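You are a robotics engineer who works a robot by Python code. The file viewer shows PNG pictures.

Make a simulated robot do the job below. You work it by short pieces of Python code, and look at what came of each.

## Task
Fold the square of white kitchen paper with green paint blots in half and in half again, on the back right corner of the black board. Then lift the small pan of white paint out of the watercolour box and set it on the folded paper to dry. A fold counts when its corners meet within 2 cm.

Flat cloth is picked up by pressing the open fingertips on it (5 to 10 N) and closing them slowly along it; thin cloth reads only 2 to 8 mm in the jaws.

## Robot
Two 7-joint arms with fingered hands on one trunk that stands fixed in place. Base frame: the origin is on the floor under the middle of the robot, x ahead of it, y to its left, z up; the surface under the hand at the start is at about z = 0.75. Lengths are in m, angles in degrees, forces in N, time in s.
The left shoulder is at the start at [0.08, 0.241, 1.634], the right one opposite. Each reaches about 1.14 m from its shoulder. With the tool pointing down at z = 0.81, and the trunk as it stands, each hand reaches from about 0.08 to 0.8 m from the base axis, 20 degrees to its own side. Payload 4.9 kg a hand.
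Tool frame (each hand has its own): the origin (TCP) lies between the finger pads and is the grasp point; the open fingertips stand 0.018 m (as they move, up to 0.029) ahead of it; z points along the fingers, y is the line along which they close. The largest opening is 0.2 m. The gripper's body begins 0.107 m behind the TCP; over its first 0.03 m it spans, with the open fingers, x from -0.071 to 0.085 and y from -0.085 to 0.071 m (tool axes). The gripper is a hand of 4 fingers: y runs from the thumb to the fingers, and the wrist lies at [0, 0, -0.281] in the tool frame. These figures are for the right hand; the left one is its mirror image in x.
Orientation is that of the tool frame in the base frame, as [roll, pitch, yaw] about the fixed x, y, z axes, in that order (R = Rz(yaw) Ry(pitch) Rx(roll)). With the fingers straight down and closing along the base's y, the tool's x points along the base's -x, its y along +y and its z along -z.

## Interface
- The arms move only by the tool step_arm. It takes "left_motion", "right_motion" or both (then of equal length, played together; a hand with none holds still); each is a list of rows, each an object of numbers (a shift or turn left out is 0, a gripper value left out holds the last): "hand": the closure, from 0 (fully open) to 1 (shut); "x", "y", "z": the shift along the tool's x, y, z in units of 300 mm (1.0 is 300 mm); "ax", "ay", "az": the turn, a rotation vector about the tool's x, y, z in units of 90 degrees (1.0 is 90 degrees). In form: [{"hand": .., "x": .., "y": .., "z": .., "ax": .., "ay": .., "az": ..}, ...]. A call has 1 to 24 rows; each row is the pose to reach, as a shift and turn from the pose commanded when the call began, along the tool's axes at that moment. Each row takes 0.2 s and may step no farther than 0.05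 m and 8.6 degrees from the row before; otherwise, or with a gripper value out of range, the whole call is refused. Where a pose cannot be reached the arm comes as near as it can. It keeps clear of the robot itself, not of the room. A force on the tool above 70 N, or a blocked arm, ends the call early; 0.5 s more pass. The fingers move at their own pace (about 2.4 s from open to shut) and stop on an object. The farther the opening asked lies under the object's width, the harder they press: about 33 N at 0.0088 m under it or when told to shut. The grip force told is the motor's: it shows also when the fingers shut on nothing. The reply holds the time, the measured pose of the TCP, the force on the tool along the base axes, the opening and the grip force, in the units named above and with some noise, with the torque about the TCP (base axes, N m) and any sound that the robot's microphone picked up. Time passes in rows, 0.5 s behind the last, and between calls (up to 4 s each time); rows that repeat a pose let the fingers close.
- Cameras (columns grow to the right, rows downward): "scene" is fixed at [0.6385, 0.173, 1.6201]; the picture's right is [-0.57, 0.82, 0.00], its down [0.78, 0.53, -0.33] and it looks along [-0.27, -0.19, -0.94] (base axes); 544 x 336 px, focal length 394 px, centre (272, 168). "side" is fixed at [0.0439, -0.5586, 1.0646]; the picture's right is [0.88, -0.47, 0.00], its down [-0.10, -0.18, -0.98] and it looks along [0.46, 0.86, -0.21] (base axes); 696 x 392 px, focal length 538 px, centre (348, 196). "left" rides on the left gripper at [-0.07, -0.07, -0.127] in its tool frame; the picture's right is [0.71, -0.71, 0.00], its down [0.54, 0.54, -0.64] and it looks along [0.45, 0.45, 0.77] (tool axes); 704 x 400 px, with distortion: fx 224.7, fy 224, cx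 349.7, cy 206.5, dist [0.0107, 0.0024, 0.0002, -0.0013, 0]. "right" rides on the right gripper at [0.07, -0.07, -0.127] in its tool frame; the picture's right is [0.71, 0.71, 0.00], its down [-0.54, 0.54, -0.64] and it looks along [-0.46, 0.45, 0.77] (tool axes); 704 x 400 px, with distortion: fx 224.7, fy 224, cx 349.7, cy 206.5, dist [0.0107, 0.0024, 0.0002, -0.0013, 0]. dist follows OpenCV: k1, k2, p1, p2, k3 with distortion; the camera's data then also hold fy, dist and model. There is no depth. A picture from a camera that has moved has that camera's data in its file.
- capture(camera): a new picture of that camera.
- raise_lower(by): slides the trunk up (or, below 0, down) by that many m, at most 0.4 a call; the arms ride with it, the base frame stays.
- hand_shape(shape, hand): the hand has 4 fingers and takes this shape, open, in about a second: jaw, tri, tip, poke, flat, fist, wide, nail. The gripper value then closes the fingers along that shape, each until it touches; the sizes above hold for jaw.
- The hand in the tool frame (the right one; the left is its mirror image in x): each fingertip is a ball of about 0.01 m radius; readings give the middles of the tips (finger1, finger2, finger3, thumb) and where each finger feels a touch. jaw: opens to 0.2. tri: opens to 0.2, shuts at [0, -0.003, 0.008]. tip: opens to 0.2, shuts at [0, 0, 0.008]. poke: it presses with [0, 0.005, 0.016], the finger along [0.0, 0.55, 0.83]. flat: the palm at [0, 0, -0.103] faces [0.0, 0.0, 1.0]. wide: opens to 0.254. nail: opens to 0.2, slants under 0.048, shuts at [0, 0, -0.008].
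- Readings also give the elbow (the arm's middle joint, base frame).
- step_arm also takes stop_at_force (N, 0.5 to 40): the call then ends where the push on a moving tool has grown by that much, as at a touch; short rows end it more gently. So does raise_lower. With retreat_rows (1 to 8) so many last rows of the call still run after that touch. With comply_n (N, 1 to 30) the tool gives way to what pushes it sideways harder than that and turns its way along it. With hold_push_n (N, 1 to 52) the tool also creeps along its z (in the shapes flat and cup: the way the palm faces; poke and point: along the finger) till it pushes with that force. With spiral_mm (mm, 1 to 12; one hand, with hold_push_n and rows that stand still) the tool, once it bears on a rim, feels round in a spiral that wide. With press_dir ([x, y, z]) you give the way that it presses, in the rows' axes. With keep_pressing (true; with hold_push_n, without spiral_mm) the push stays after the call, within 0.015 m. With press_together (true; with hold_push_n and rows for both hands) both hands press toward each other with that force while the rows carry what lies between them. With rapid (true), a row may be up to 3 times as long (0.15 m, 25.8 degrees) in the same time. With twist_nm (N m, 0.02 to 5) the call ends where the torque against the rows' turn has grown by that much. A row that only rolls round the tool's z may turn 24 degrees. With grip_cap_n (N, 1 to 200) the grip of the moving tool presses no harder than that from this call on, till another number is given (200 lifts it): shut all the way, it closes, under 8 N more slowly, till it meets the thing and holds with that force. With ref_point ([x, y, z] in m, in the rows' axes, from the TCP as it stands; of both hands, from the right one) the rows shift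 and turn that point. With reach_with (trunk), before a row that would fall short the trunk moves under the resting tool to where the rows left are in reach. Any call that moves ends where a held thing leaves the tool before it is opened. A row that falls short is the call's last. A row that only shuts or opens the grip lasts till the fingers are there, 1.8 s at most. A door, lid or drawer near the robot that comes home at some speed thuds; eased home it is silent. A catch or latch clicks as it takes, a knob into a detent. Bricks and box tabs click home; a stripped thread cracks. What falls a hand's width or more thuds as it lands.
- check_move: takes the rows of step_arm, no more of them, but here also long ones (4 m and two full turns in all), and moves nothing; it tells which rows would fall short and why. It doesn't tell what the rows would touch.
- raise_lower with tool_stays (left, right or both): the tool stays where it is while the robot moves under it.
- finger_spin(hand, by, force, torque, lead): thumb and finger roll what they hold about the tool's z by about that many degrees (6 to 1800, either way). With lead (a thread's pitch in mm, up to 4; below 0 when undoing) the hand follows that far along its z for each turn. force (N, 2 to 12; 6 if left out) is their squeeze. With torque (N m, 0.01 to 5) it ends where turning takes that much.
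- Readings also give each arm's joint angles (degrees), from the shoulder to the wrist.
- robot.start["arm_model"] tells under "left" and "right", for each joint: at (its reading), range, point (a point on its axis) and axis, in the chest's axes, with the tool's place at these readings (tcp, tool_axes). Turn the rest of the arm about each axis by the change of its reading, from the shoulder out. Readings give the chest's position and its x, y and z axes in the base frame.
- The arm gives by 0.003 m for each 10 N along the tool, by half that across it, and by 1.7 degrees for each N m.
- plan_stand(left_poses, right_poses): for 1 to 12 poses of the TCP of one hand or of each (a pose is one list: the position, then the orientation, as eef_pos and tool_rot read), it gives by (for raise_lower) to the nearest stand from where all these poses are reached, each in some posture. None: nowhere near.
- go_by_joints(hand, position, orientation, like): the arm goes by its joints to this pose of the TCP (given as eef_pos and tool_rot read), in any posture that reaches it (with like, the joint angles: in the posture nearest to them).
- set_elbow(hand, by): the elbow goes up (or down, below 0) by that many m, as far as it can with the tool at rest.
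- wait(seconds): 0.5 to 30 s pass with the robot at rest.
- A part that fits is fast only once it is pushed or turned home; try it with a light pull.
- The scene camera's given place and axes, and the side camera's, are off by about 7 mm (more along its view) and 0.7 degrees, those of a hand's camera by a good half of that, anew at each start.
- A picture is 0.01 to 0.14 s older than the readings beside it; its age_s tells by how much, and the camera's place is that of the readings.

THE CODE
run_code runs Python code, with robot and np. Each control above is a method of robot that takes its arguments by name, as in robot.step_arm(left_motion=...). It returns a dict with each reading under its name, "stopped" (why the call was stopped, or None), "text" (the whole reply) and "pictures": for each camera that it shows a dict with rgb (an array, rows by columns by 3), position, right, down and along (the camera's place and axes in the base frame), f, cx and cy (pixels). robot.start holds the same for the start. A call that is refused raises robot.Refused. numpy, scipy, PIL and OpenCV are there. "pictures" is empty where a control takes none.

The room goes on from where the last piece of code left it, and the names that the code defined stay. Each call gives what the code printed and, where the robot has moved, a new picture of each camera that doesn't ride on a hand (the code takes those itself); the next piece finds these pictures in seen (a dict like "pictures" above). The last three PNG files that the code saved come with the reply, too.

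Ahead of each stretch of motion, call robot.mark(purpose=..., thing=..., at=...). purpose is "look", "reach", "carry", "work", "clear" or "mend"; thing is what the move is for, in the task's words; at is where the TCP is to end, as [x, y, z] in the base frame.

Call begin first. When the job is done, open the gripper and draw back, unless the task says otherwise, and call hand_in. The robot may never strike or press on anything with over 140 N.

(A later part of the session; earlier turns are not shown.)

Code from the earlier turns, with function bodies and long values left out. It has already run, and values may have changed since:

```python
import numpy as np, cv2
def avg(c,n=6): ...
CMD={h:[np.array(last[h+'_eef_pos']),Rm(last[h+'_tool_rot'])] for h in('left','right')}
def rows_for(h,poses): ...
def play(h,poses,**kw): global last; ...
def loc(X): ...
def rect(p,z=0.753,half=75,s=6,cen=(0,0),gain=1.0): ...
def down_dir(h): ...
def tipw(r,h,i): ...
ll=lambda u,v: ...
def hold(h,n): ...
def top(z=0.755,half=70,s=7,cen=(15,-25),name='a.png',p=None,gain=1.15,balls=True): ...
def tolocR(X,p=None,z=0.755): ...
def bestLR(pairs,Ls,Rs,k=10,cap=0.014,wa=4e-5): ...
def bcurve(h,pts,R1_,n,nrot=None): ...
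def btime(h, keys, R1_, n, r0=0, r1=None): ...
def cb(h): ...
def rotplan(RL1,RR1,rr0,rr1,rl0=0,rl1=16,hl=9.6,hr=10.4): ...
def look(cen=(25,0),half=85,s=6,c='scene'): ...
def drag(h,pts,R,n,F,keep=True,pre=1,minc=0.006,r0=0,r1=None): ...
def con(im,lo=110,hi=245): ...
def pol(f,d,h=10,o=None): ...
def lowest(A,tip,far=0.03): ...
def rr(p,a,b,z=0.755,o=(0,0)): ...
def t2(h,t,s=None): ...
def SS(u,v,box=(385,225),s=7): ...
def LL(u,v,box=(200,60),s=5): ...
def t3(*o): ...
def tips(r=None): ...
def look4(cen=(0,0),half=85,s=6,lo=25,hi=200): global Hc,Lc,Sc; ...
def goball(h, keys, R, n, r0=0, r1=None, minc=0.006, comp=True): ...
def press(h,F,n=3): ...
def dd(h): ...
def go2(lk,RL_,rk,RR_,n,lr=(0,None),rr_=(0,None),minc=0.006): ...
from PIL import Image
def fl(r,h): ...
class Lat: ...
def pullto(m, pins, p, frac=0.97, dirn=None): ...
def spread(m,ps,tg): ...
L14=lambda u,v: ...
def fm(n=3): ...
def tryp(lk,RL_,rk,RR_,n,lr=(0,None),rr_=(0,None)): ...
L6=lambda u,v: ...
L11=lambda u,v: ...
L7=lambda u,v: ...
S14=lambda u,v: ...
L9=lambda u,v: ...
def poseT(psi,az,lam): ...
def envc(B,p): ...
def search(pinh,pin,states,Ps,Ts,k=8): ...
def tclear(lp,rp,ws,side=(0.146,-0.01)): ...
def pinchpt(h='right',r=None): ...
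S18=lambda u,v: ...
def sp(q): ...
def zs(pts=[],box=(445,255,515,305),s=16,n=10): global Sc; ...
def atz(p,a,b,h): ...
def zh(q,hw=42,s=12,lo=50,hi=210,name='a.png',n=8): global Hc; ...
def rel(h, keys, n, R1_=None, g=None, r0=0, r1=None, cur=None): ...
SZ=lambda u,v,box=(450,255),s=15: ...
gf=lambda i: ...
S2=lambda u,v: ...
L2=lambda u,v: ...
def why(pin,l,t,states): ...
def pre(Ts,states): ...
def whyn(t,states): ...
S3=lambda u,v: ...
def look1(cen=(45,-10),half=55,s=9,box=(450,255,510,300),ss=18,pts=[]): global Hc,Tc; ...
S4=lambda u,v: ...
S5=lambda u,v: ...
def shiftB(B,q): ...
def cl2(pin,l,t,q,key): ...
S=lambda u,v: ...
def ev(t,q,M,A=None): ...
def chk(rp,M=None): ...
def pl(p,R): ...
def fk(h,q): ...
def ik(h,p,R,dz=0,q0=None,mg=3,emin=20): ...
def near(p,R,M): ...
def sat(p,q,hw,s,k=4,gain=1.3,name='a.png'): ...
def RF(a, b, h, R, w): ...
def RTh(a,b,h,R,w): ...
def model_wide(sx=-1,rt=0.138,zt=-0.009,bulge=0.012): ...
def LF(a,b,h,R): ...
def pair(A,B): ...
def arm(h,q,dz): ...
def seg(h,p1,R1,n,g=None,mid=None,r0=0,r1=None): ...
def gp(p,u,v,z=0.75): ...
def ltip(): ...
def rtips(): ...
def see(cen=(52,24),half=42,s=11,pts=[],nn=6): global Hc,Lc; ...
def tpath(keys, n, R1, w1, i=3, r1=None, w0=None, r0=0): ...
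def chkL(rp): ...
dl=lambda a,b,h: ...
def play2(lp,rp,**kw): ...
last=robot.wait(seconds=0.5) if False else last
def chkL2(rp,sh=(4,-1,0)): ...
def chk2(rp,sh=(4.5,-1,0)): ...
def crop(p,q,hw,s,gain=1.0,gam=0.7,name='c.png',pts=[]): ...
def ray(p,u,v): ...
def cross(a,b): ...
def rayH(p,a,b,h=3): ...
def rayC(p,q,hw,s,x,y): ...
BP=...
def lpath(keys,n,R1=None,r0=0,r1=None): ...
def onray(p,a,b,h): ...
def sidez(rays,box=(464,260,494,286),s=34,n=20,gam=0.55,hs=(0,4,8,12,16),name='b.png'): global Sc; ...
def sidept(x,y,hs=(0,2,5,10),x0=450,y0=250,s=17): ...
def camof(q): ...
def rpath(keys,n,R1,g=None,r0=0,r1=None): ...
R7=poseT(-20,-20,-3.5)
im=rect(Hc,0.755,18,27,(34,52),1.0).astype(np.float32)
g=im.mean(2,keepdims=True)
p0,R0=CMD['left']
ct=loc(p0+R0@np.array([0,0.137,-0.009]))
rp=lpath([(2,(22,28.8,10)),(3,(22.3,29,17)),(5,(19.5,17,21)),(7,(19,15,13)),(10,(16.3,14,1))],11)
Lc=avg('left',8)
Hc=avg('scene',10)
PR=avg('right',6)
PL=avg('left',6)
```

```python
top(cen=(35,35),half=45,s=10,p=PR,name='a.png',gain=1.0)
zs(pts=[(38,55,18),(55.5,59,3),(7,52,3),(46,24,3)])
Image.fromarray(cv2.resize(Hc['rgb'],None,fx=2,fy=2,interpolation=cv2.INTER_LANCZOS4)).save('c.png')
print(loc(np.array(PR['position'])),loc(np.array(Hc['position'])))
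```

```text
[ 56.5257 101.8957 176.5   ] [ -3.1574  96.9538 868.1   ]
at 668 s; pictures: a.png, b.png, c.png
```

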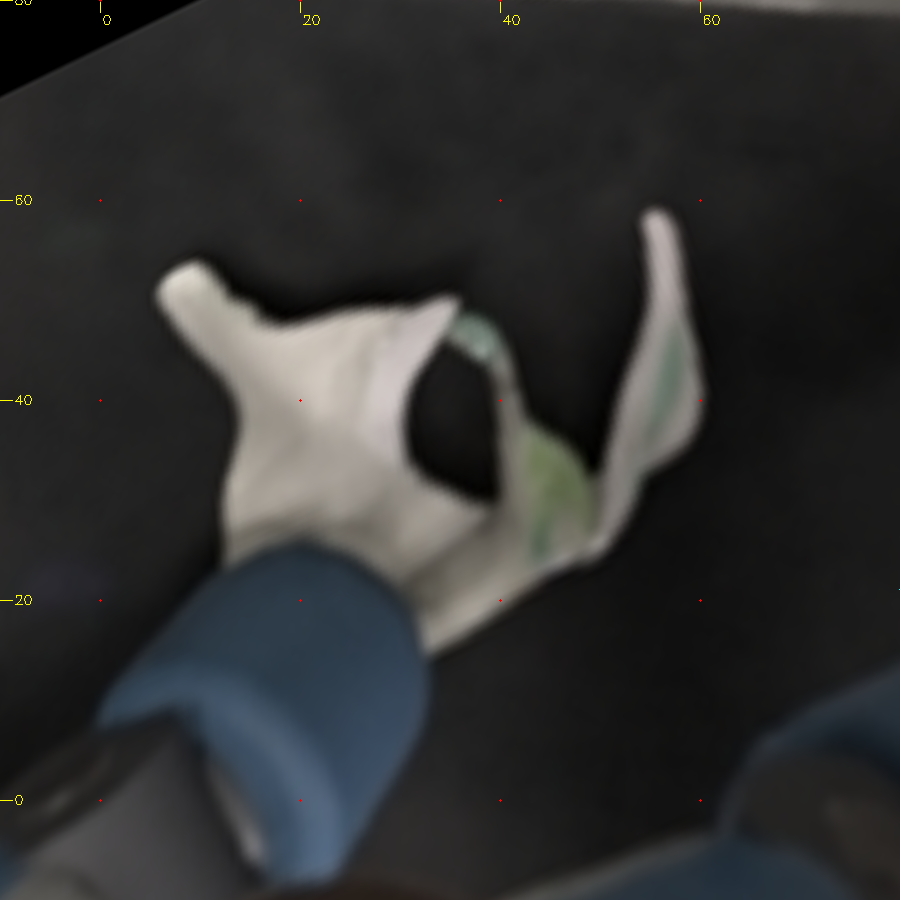

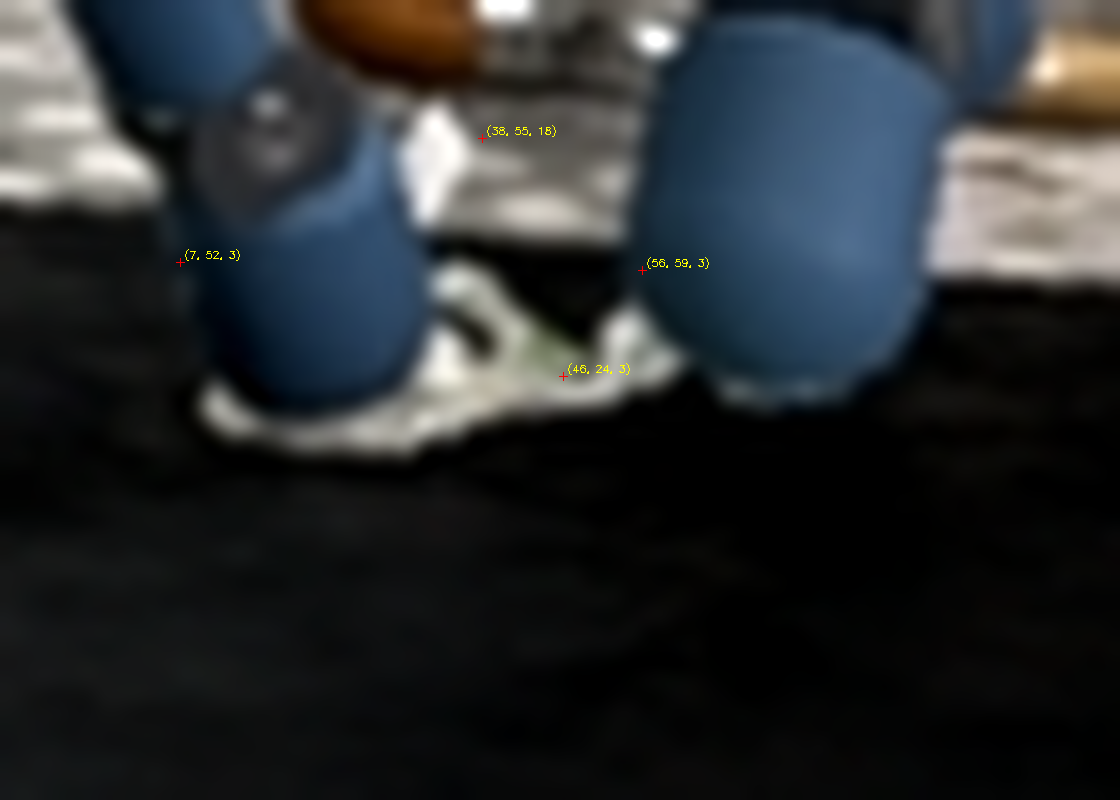

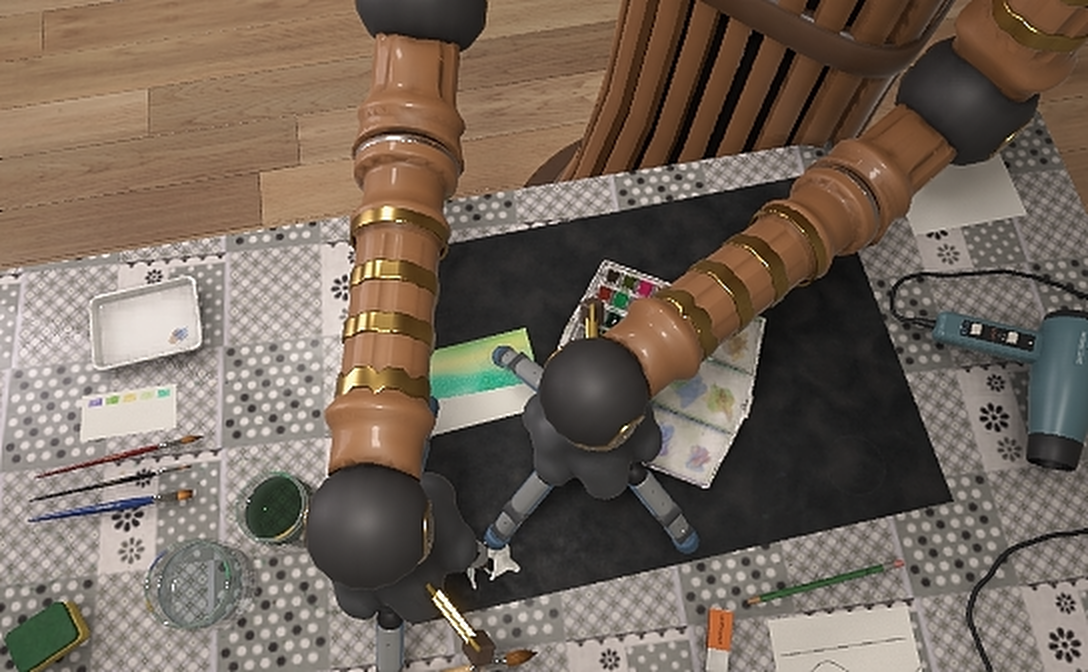

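```python
R8=poseT(-22,-22,-3.5)
rp=tpath([(2,(62,35,44)),(4,(42,43,35)),(6,(35.5,44.5,25)),(8,(34.0,46.0,16))],8,R8,0.04,r1=5)
print(chk2(rp))
ck=robot.check_move(right_motion=rows_for('right',rp));print(ck['text'][:400])
```

```text
[(33, 47), (30, 56), (24, 64), (20, 70), (18, 72), (17, 74), (17, 75), (17, 76)]
every row is in reach
right fingertips at the last pose, as now bent (base frame): [[0.776, 0.153, 0.791], [0.662, 0.06, 0.772], [0.522, 0.014, 0.79], [0.638, 0.104, 0.769]]
at 668 s; pictures: scene, side
```

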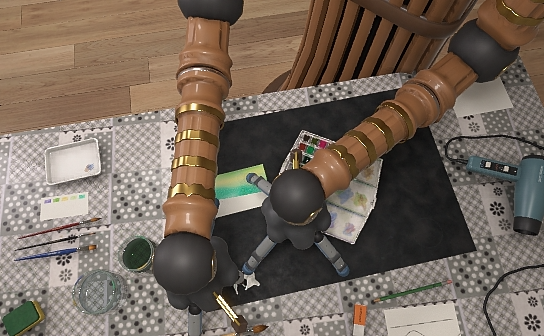

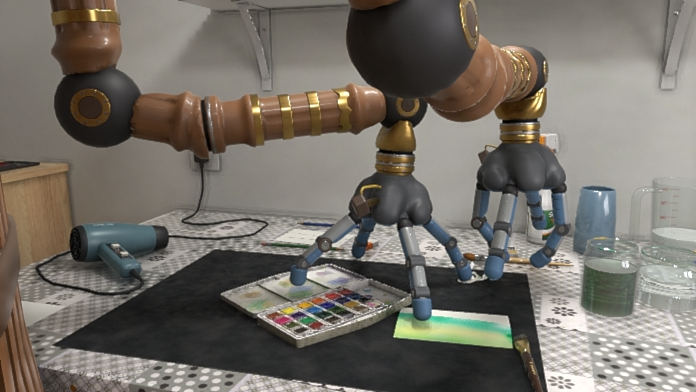

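```python
robot.mark(purpose='work',thing='kitchen paper',at=[float(x) for x in rp[-1][0]])
r=play('right',rp)
print(rtips())
PR=avg('right',4);top(cen=(35,35),half=45,s=10,p=PR,name='a.png',gain=1.0)
crop(PR,(33,40,5),90,5,name='c.png')
zs()
```

```text
t 669.8 stopped None | pos [0.6485, 0.0821, 0.7788] rot [176.5, -0.2, 28.8] F [-0.1, 0.7, 0.7] w 0.0412 gf 0.1
(array([35. , 43.8, 16.4]), array([91.1, 21.5, 21.1]))
at 670 s; pictures: scene, side, a.png, c.png, b.png
```

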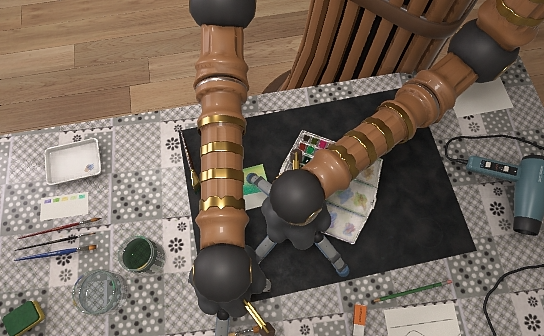

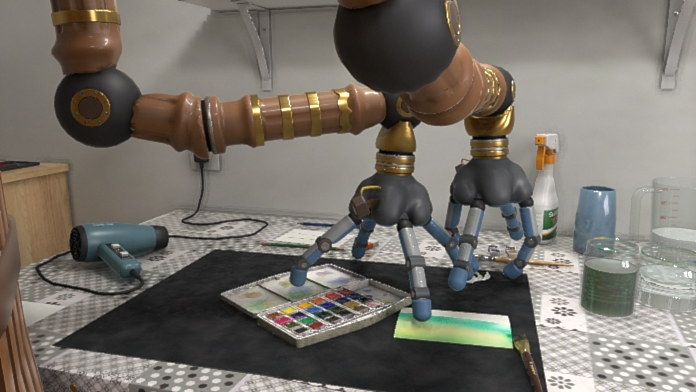

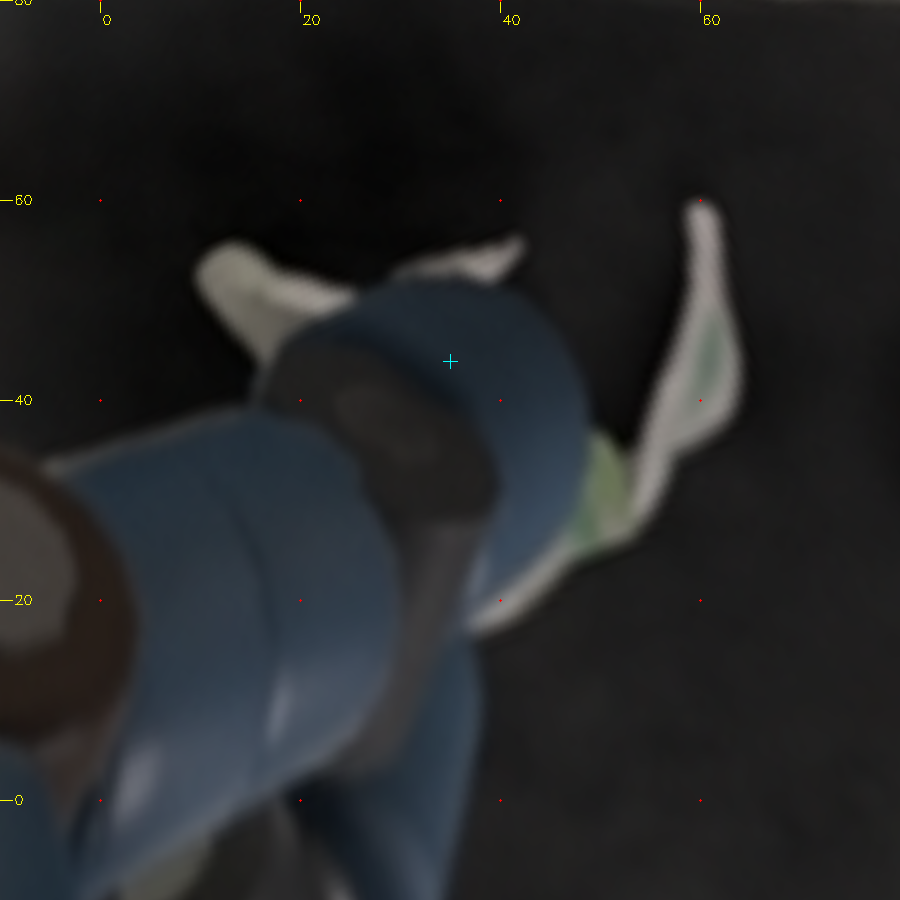

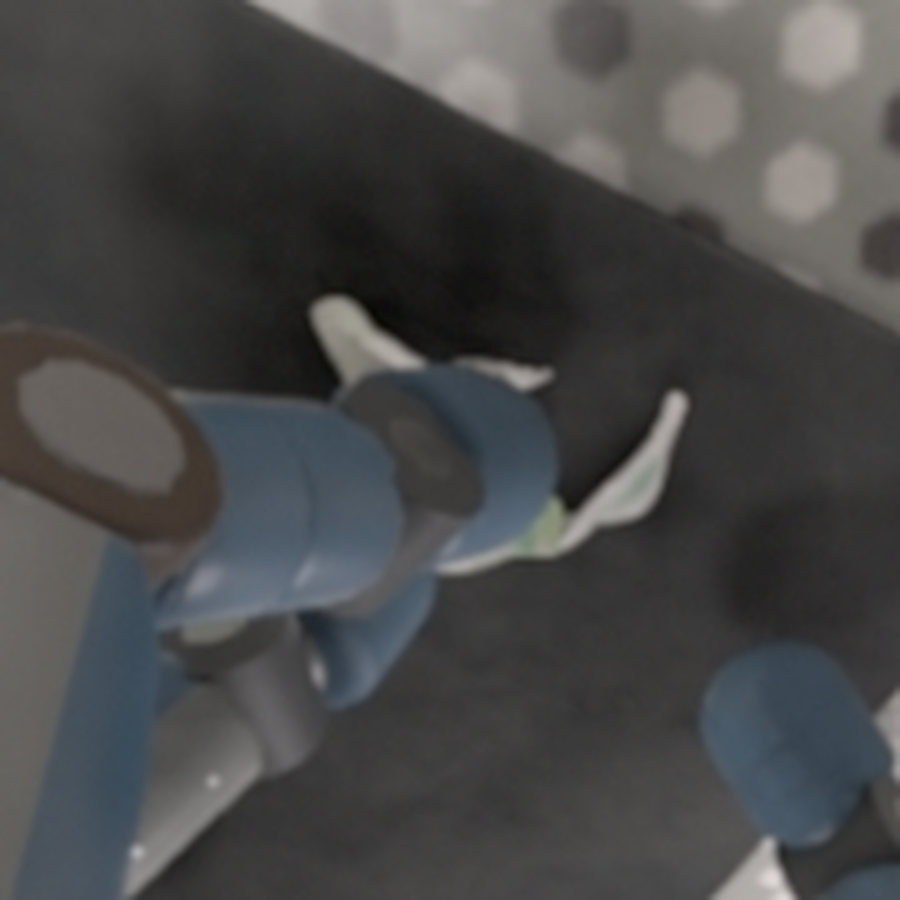

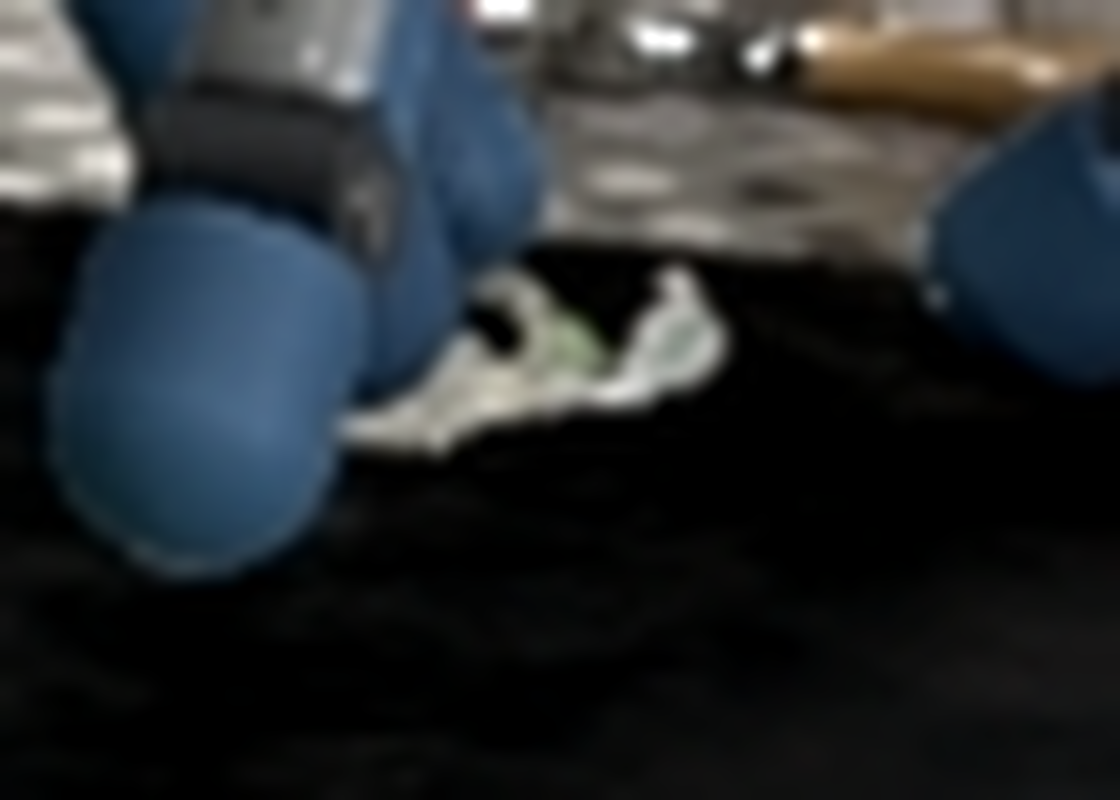

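```python
p0,R0=CMD['right']
rp=[(p0+dl(1.2,0.6,-1.5),R0,None),(p0+dl(2.2,1.2,-3),R0,None)]
play('right',rp)
r=play('right',hold('right',5),hold_push_n=10,press_dir=down_dir('right'),keep_pressing=True)
print(rtips(),ltip(),last['left_ft_force'])
PR=avg('right',4);top(cen=(35,35),half=45,s=10,p=PR,name='a.png',gain=1.0)
PL=avg('left',4);crop(PL,(33,38,5),70,7,name='c.png')
zs()
```

```text
t 670.9 stopped None | pos [0.6515, 0.0807, 0.775] rot [176.5, -0.2, 28.8] F [-0.3, -0.2, 0.5] w 0.0412 gf 0.0
t 672.4 stopped None | pos [0.6526, 0.0829, 0.771] rot [177.2, -0.3, 28.8] F [-3.2, 0.0, 11.9] w 0.0411 gf 0.1
(array([39.6, 45.8,  9.9]), array([93.7, 24.8, 12.9])) [20.4 15.4  9.3] [2.0, -0.5, 8.0]
at 672 s; pictures: scene, side, a.png, c.png, b.png
```

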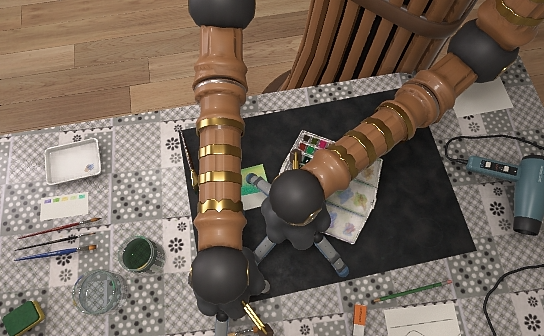

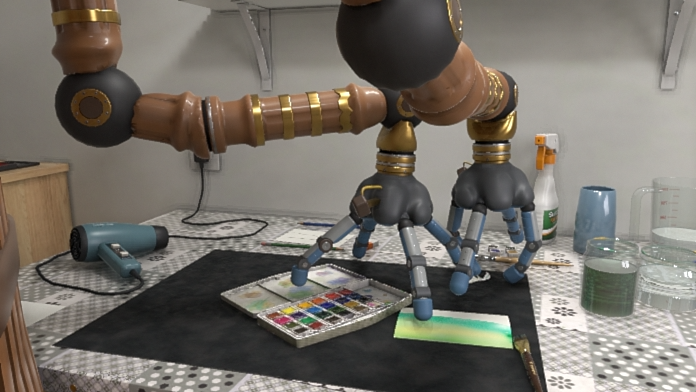

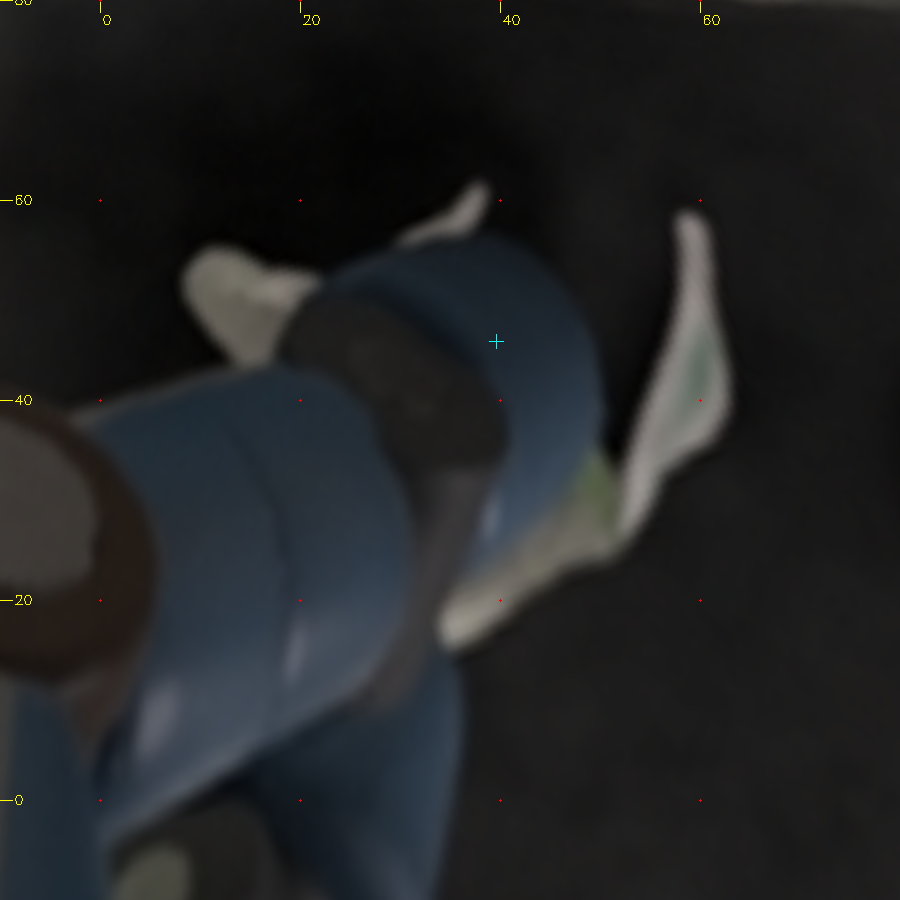

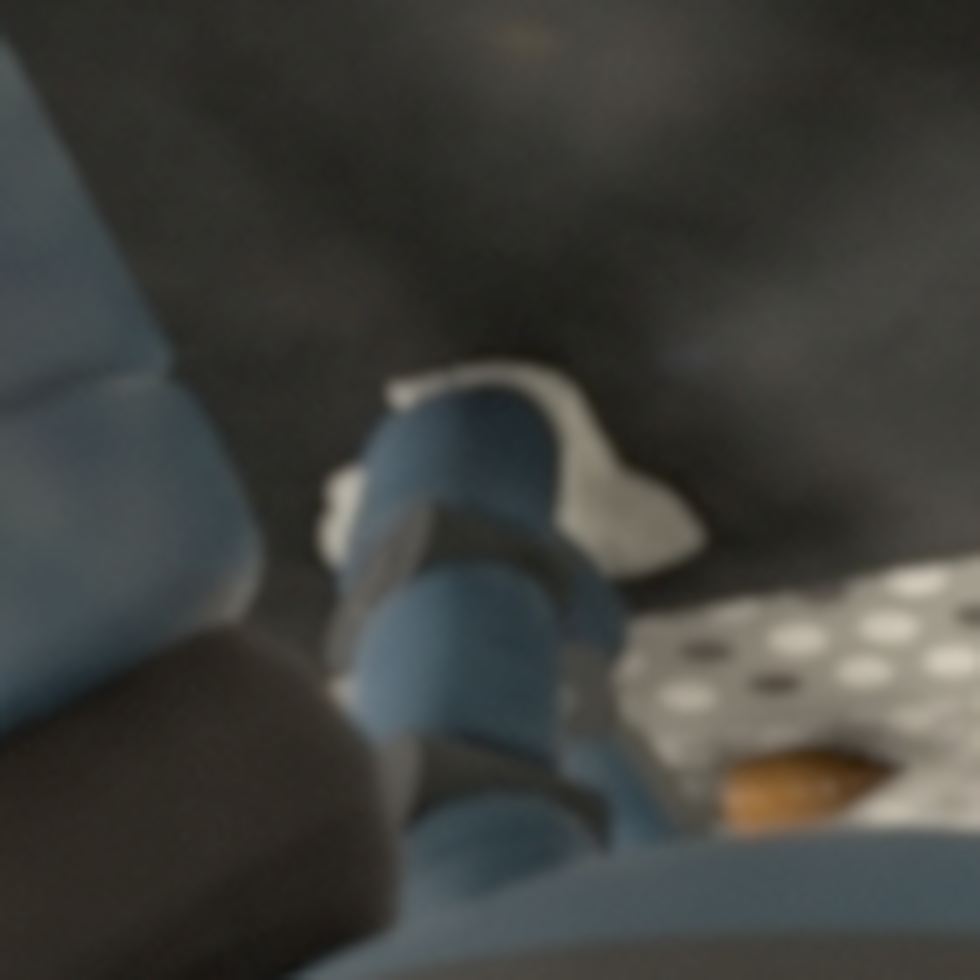

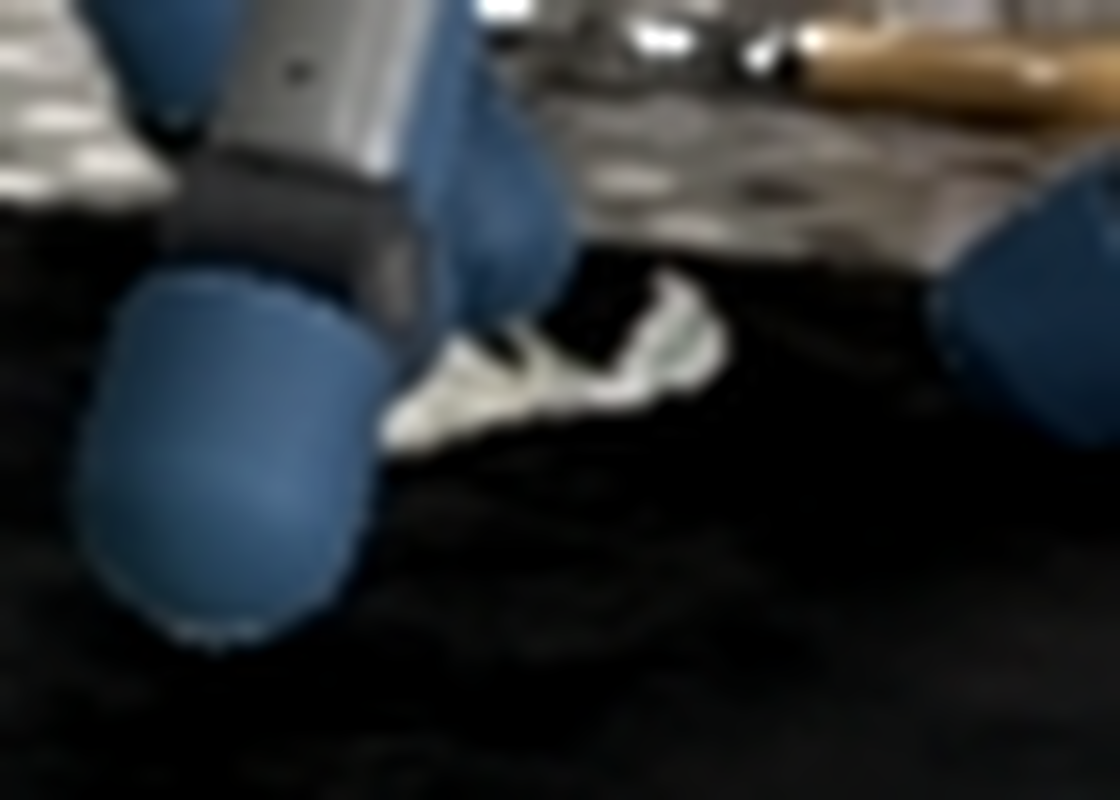

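```python
p0,R0=CMD['right']
rp=[(p0+dl(-0.5,0,5),R0,None),(p0+dl(-4,-0.3,7),R0,None),(p0+dl(-6.5,-0.6,5),R0,None),(p0+dl(-6.7,-0.6,2.5),R0,None)]
print(chk2(rp))
play('right',rp)
print(rtips())
r=play('right',hold('right',5),hold_push_n=10,press_dir=down_dir('right'),keep_pressing=True)
print(rtips(),ltip(),last['left_ft_force'])
PR=avg('right',4);top(cen=(35,35),half=45,s=10,p=PR,name='a.png',gain=1.0)
zs()
```

```text
[(15, 75), (13, 78), (12, 79), (12, 80)]
t 673.7 stopped None | pos [0.6463, 0.0861, 0.7733] rot [176.9, -0.3, 28.8] F [0.4, 1.2, 6.0] w 0.0414 gf 0.0
(array([30. , 45.5, 11.1]), array([86.8, 23.2, 15.4]))
t 675.1 stopped None | pos [0.6458, 0.0868, 0.7727] rot [177.2, -0.3, 28.8] F [-2.0, 0.6, 10.0] w 0.0407 gf 0.0
(array([31. , 45.4, 11.6]), array([86. , 23.5, 14.6])) [19.8 15.5  8.7] [1.1, -0.6, 8.5]
at 675 s; pictures: scene, side, a.png, b.png
```

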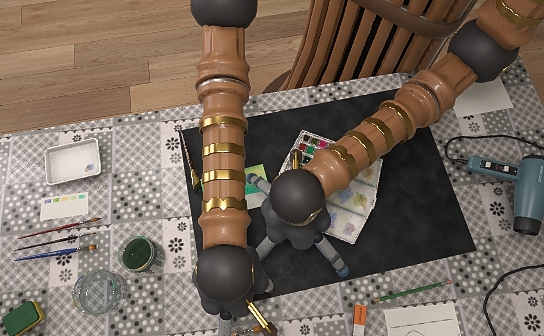

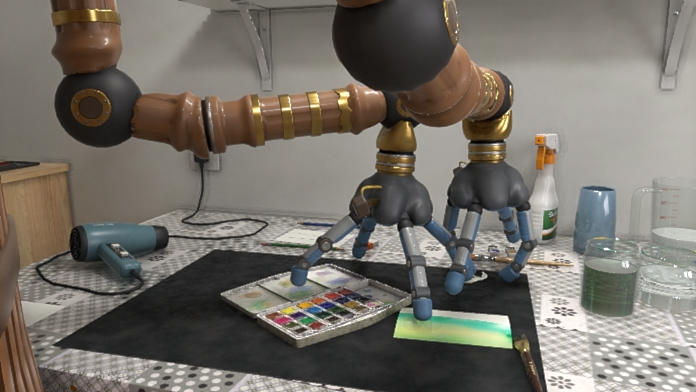

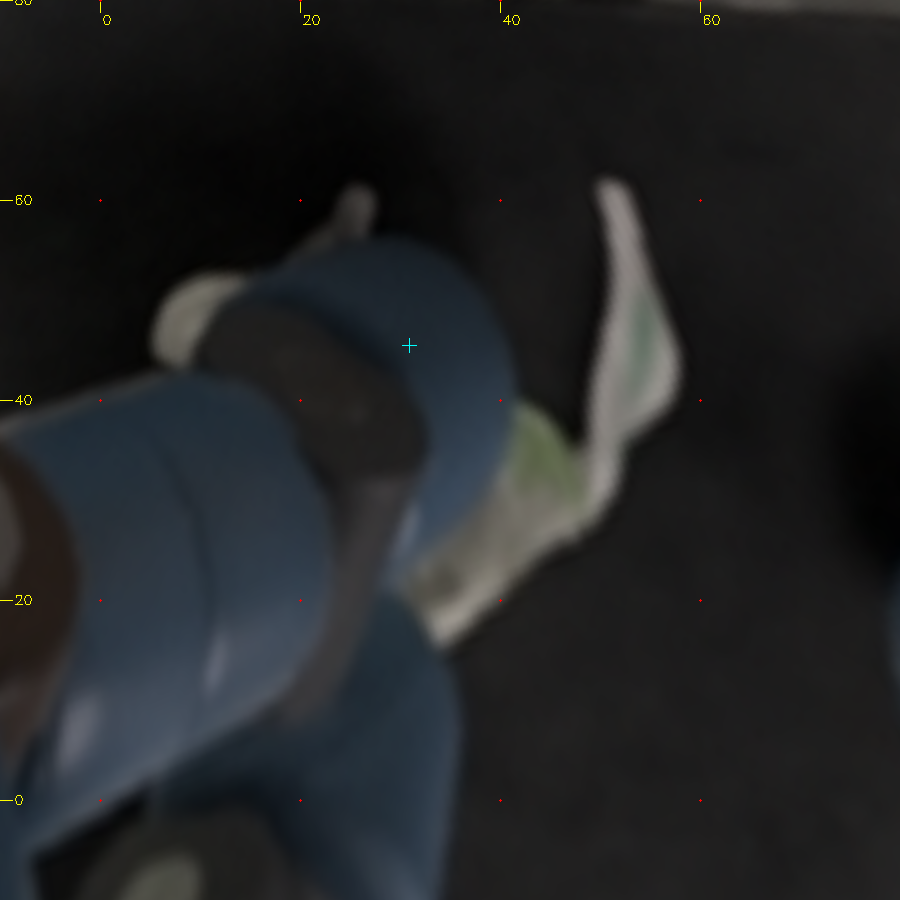

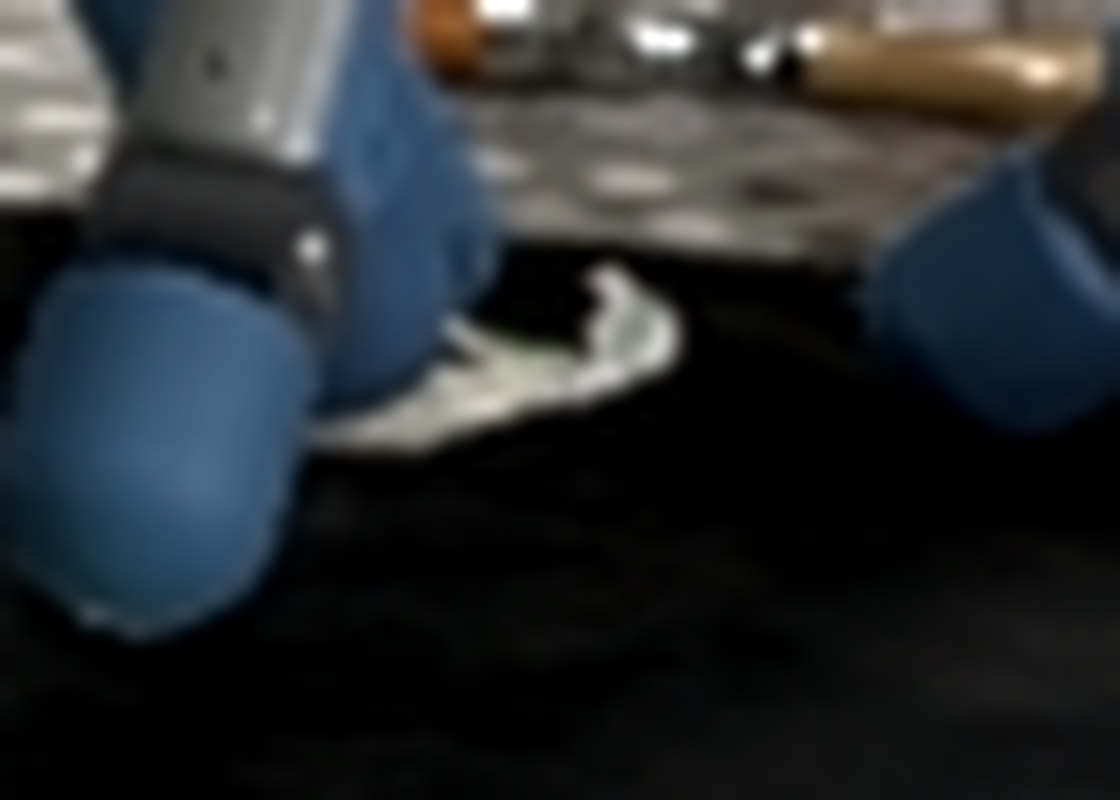

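```python
rp=tpath([(2,(31.5,45.4,24)),(4,(40,39,35)),(6,(54,27,38))],6,R8,0.04)
print(chk2(rp))
robot.mark(purpose='mend',thing='kitchen paper',at=[float(x) for x in rp[-1][0]])
play('right',rp)
print(rtips(),ltip(),last['left_ft_force'])
PR=avg('right',6);top(cen=(35,35),half=45,s=10,p=PR,name='a.png',gain=1.2)
crop(PR,(30,40,5),50,9,gain=1.1,gam=1.0)
zs()
print(loc(np.array(PR['position'])))
```

```text
[(11, 80), (12, 80), (11, 76), (11, 70), (11, 63), (13, 53)]
t 676.9 stopped None | pos [0.6529, 0.0569, 0.7947] rot [176.1, 0.1, 28.9] F [0.1, -0.5, 0.0] w 0.0406 gf 0.0
(array([53.7, 26.9, 32.8]), array([110.5,   4.8,  37.2])) [20.3 15.   9.6] [0.9, -0.1, 9.0]
[ 35.0335 108.721  163.6   ]
at 677 s; pictures: scene, side, a.png, c.png, b.png
```

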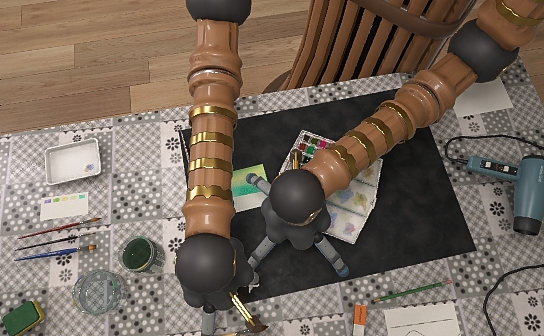

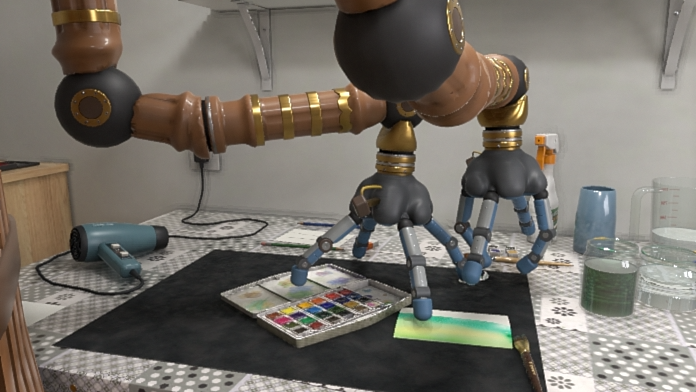

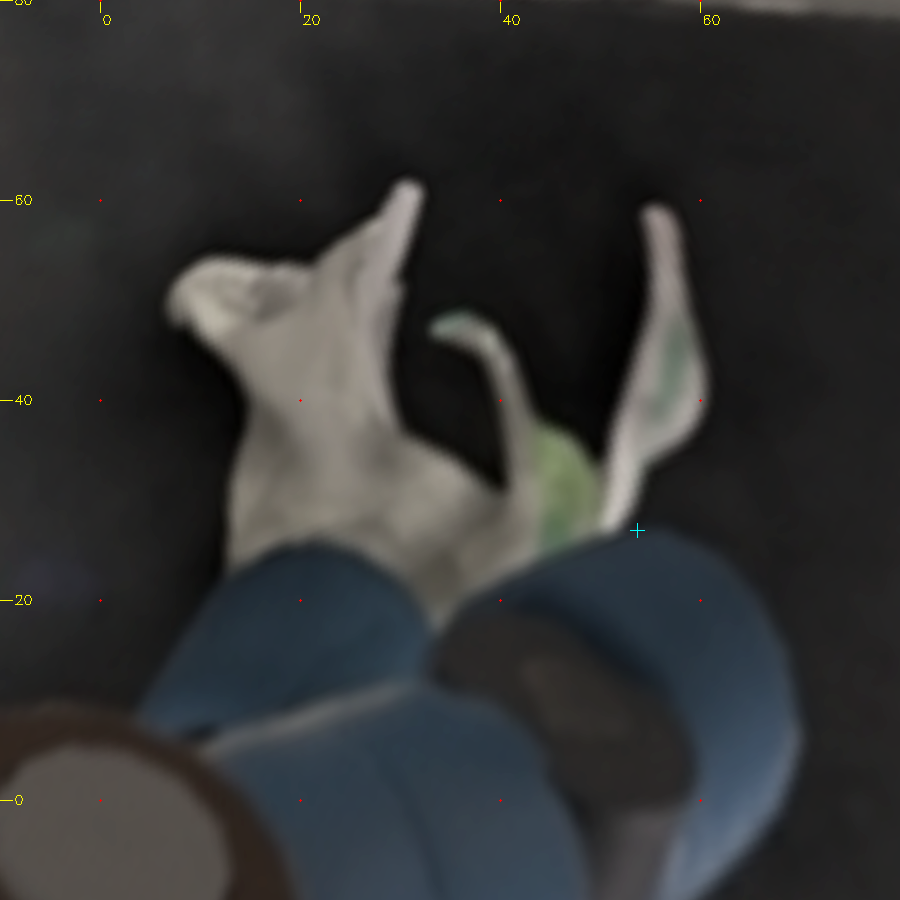

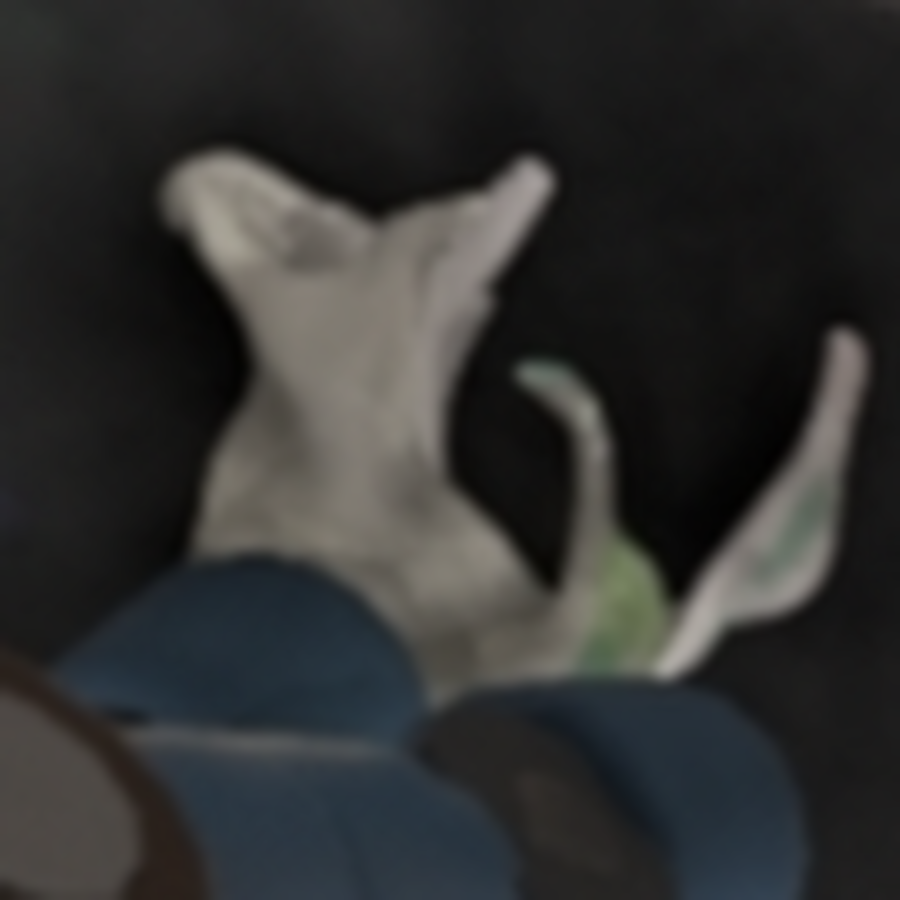

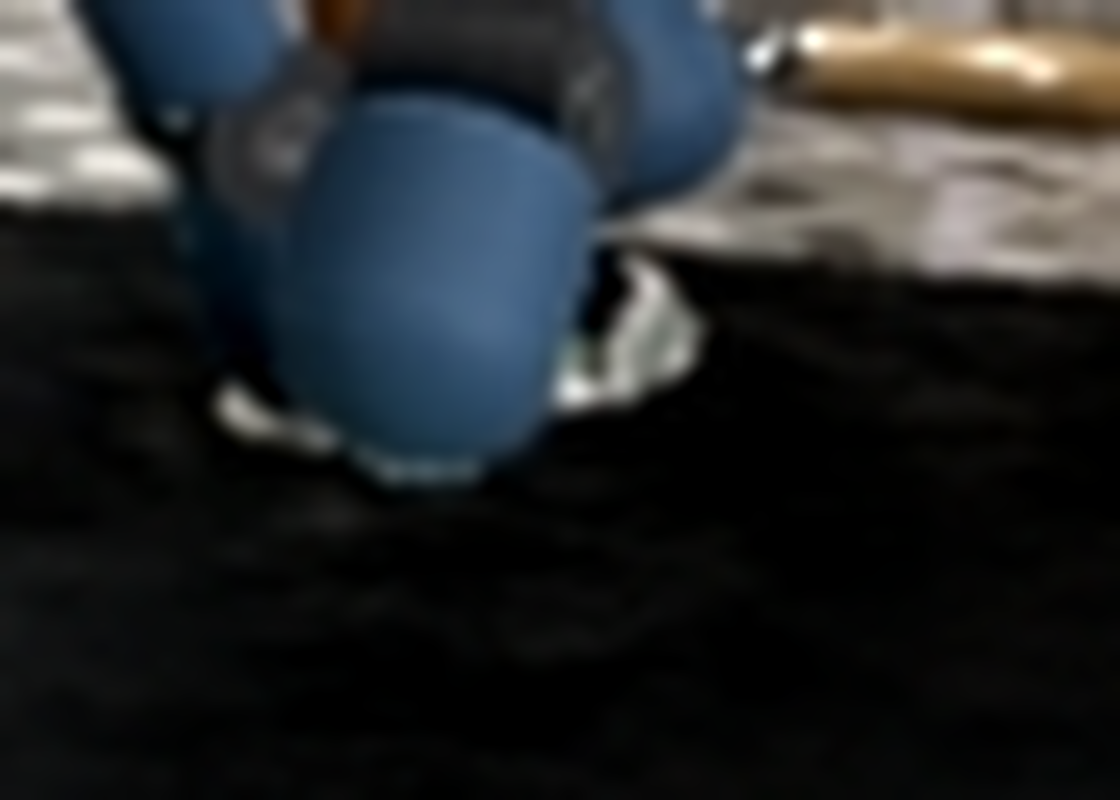

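```python
for i in range(4): print(i,np.round(loc(tipw(last,'left',i)),1))
print(BP)
p0,R0=CMD['left'];print(np.round(loc(p0+R0@np.array([0,0.137,-0.009])),1))
import matplotlib.path as mp
def dpoly(q,P):
    P=np.array(P,float)[:,:2];q=np.array(q[:2]);d=1e9
    for a,b in zip(P,np.roll(P,-1,0)):
        t=np.clip((q-a)@(b-a)/((b-a)@(b-a)),0,1);d=min(d,np.linalg.norm(q-a-t*(b-a)))
    return -d if mp.Path(P).contains_point(q) else d
for sh in [(0,0),(-13,-9),(-18,-14)]:
    print(sh,[round(dpoly(loc(tipw(last,'left',i))[:2]+sh,BP),1) for i in range(4)])
rp=tpath([(2,(44,40,33)),(4,(36.5,47,24)),(6,(34.5,47.8,16.5))],6,R8,0.04)
print(chk2(rp))
```

```text
0 [ -37.8 -171.4   19.4]
1 [20.3 15.   9.6]
2 [-165.5   72.1   19.7]
3 [-221.8 -112.8   32.7]
[[ -55.  -94.]
 [-132.  -35.]
 [-205.   22.]
 [-330. -120.]
 [-168. -240.]]
[16.3 14.   1. ]
Traceback (most recent call last):
  File "code455", line 4, in <module>
    import matplotlib.path as mp
ModuleNotFoundError: No module named 'matplotlib'
at 677 s; pictures: none, as the robot has not moved
```

```python
def dpoly(q,P): return -cv2.pointPolygonTest(np.array(P,np.float32)[:,:2].reshape(-1,1,2).copy(),(float(q[0]),float(q[1])),True)
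for sh in [(0,0),(-13,-9),(-18,-14)]:
    print(sh,[round(dpoly(loc(tipw(last,'left',i))[:2]+sh,BP),1) for i in range(4)])
rp=tpath([(2,(44,40,33)),(4,(36.5,47,24)),(6,(34.5,47.8,16.5))],6,R8,0.04)
print(chk2(rp))
```

```text
(0, 0) [60.9, 132.3, 63.8, -70.2]
(-13, -9) [56.2, 117.2, 48.9, -55.2]
(-18, -14) [55.3, 110.2, 42.0, -48.2]
[(14, 61), (15, 68), (16, 74), (16, 77), (16, 78), (15, 79)]
at 677 s; pictures: none, as the robot has not moved
```

```python
robot.mark(purpose='work',thing='kitchen paper',at=[float(x) for x in rp[-1][0]])
play('right',rp)
print(rtips(),ltip(),last['left_ft_force'])
PR=avg('right',6);top(cen=(35,35),half=45,s=10,p=PR,name='a.png',gain=1.2)
zs()
print(loc(np.array(PR['position'])))
```

```text
t 678.5 stopped None | pos [0.6503, 0.0866, 0.7778] rot [176.2, 0.3, 28.7] F [0.3, -0.7, -0.1] w 0.0406 gf 0.0
(array([32.9, 48.3, 15.9]), array([89.6, 26. , 20.3])) [20.4 15.  10.8] [1.5, -0.8, 9.5]
[ 16.0374 129.2259 147.6   ]
at 678 s; pictures: scene, side, a.png, b.png
```

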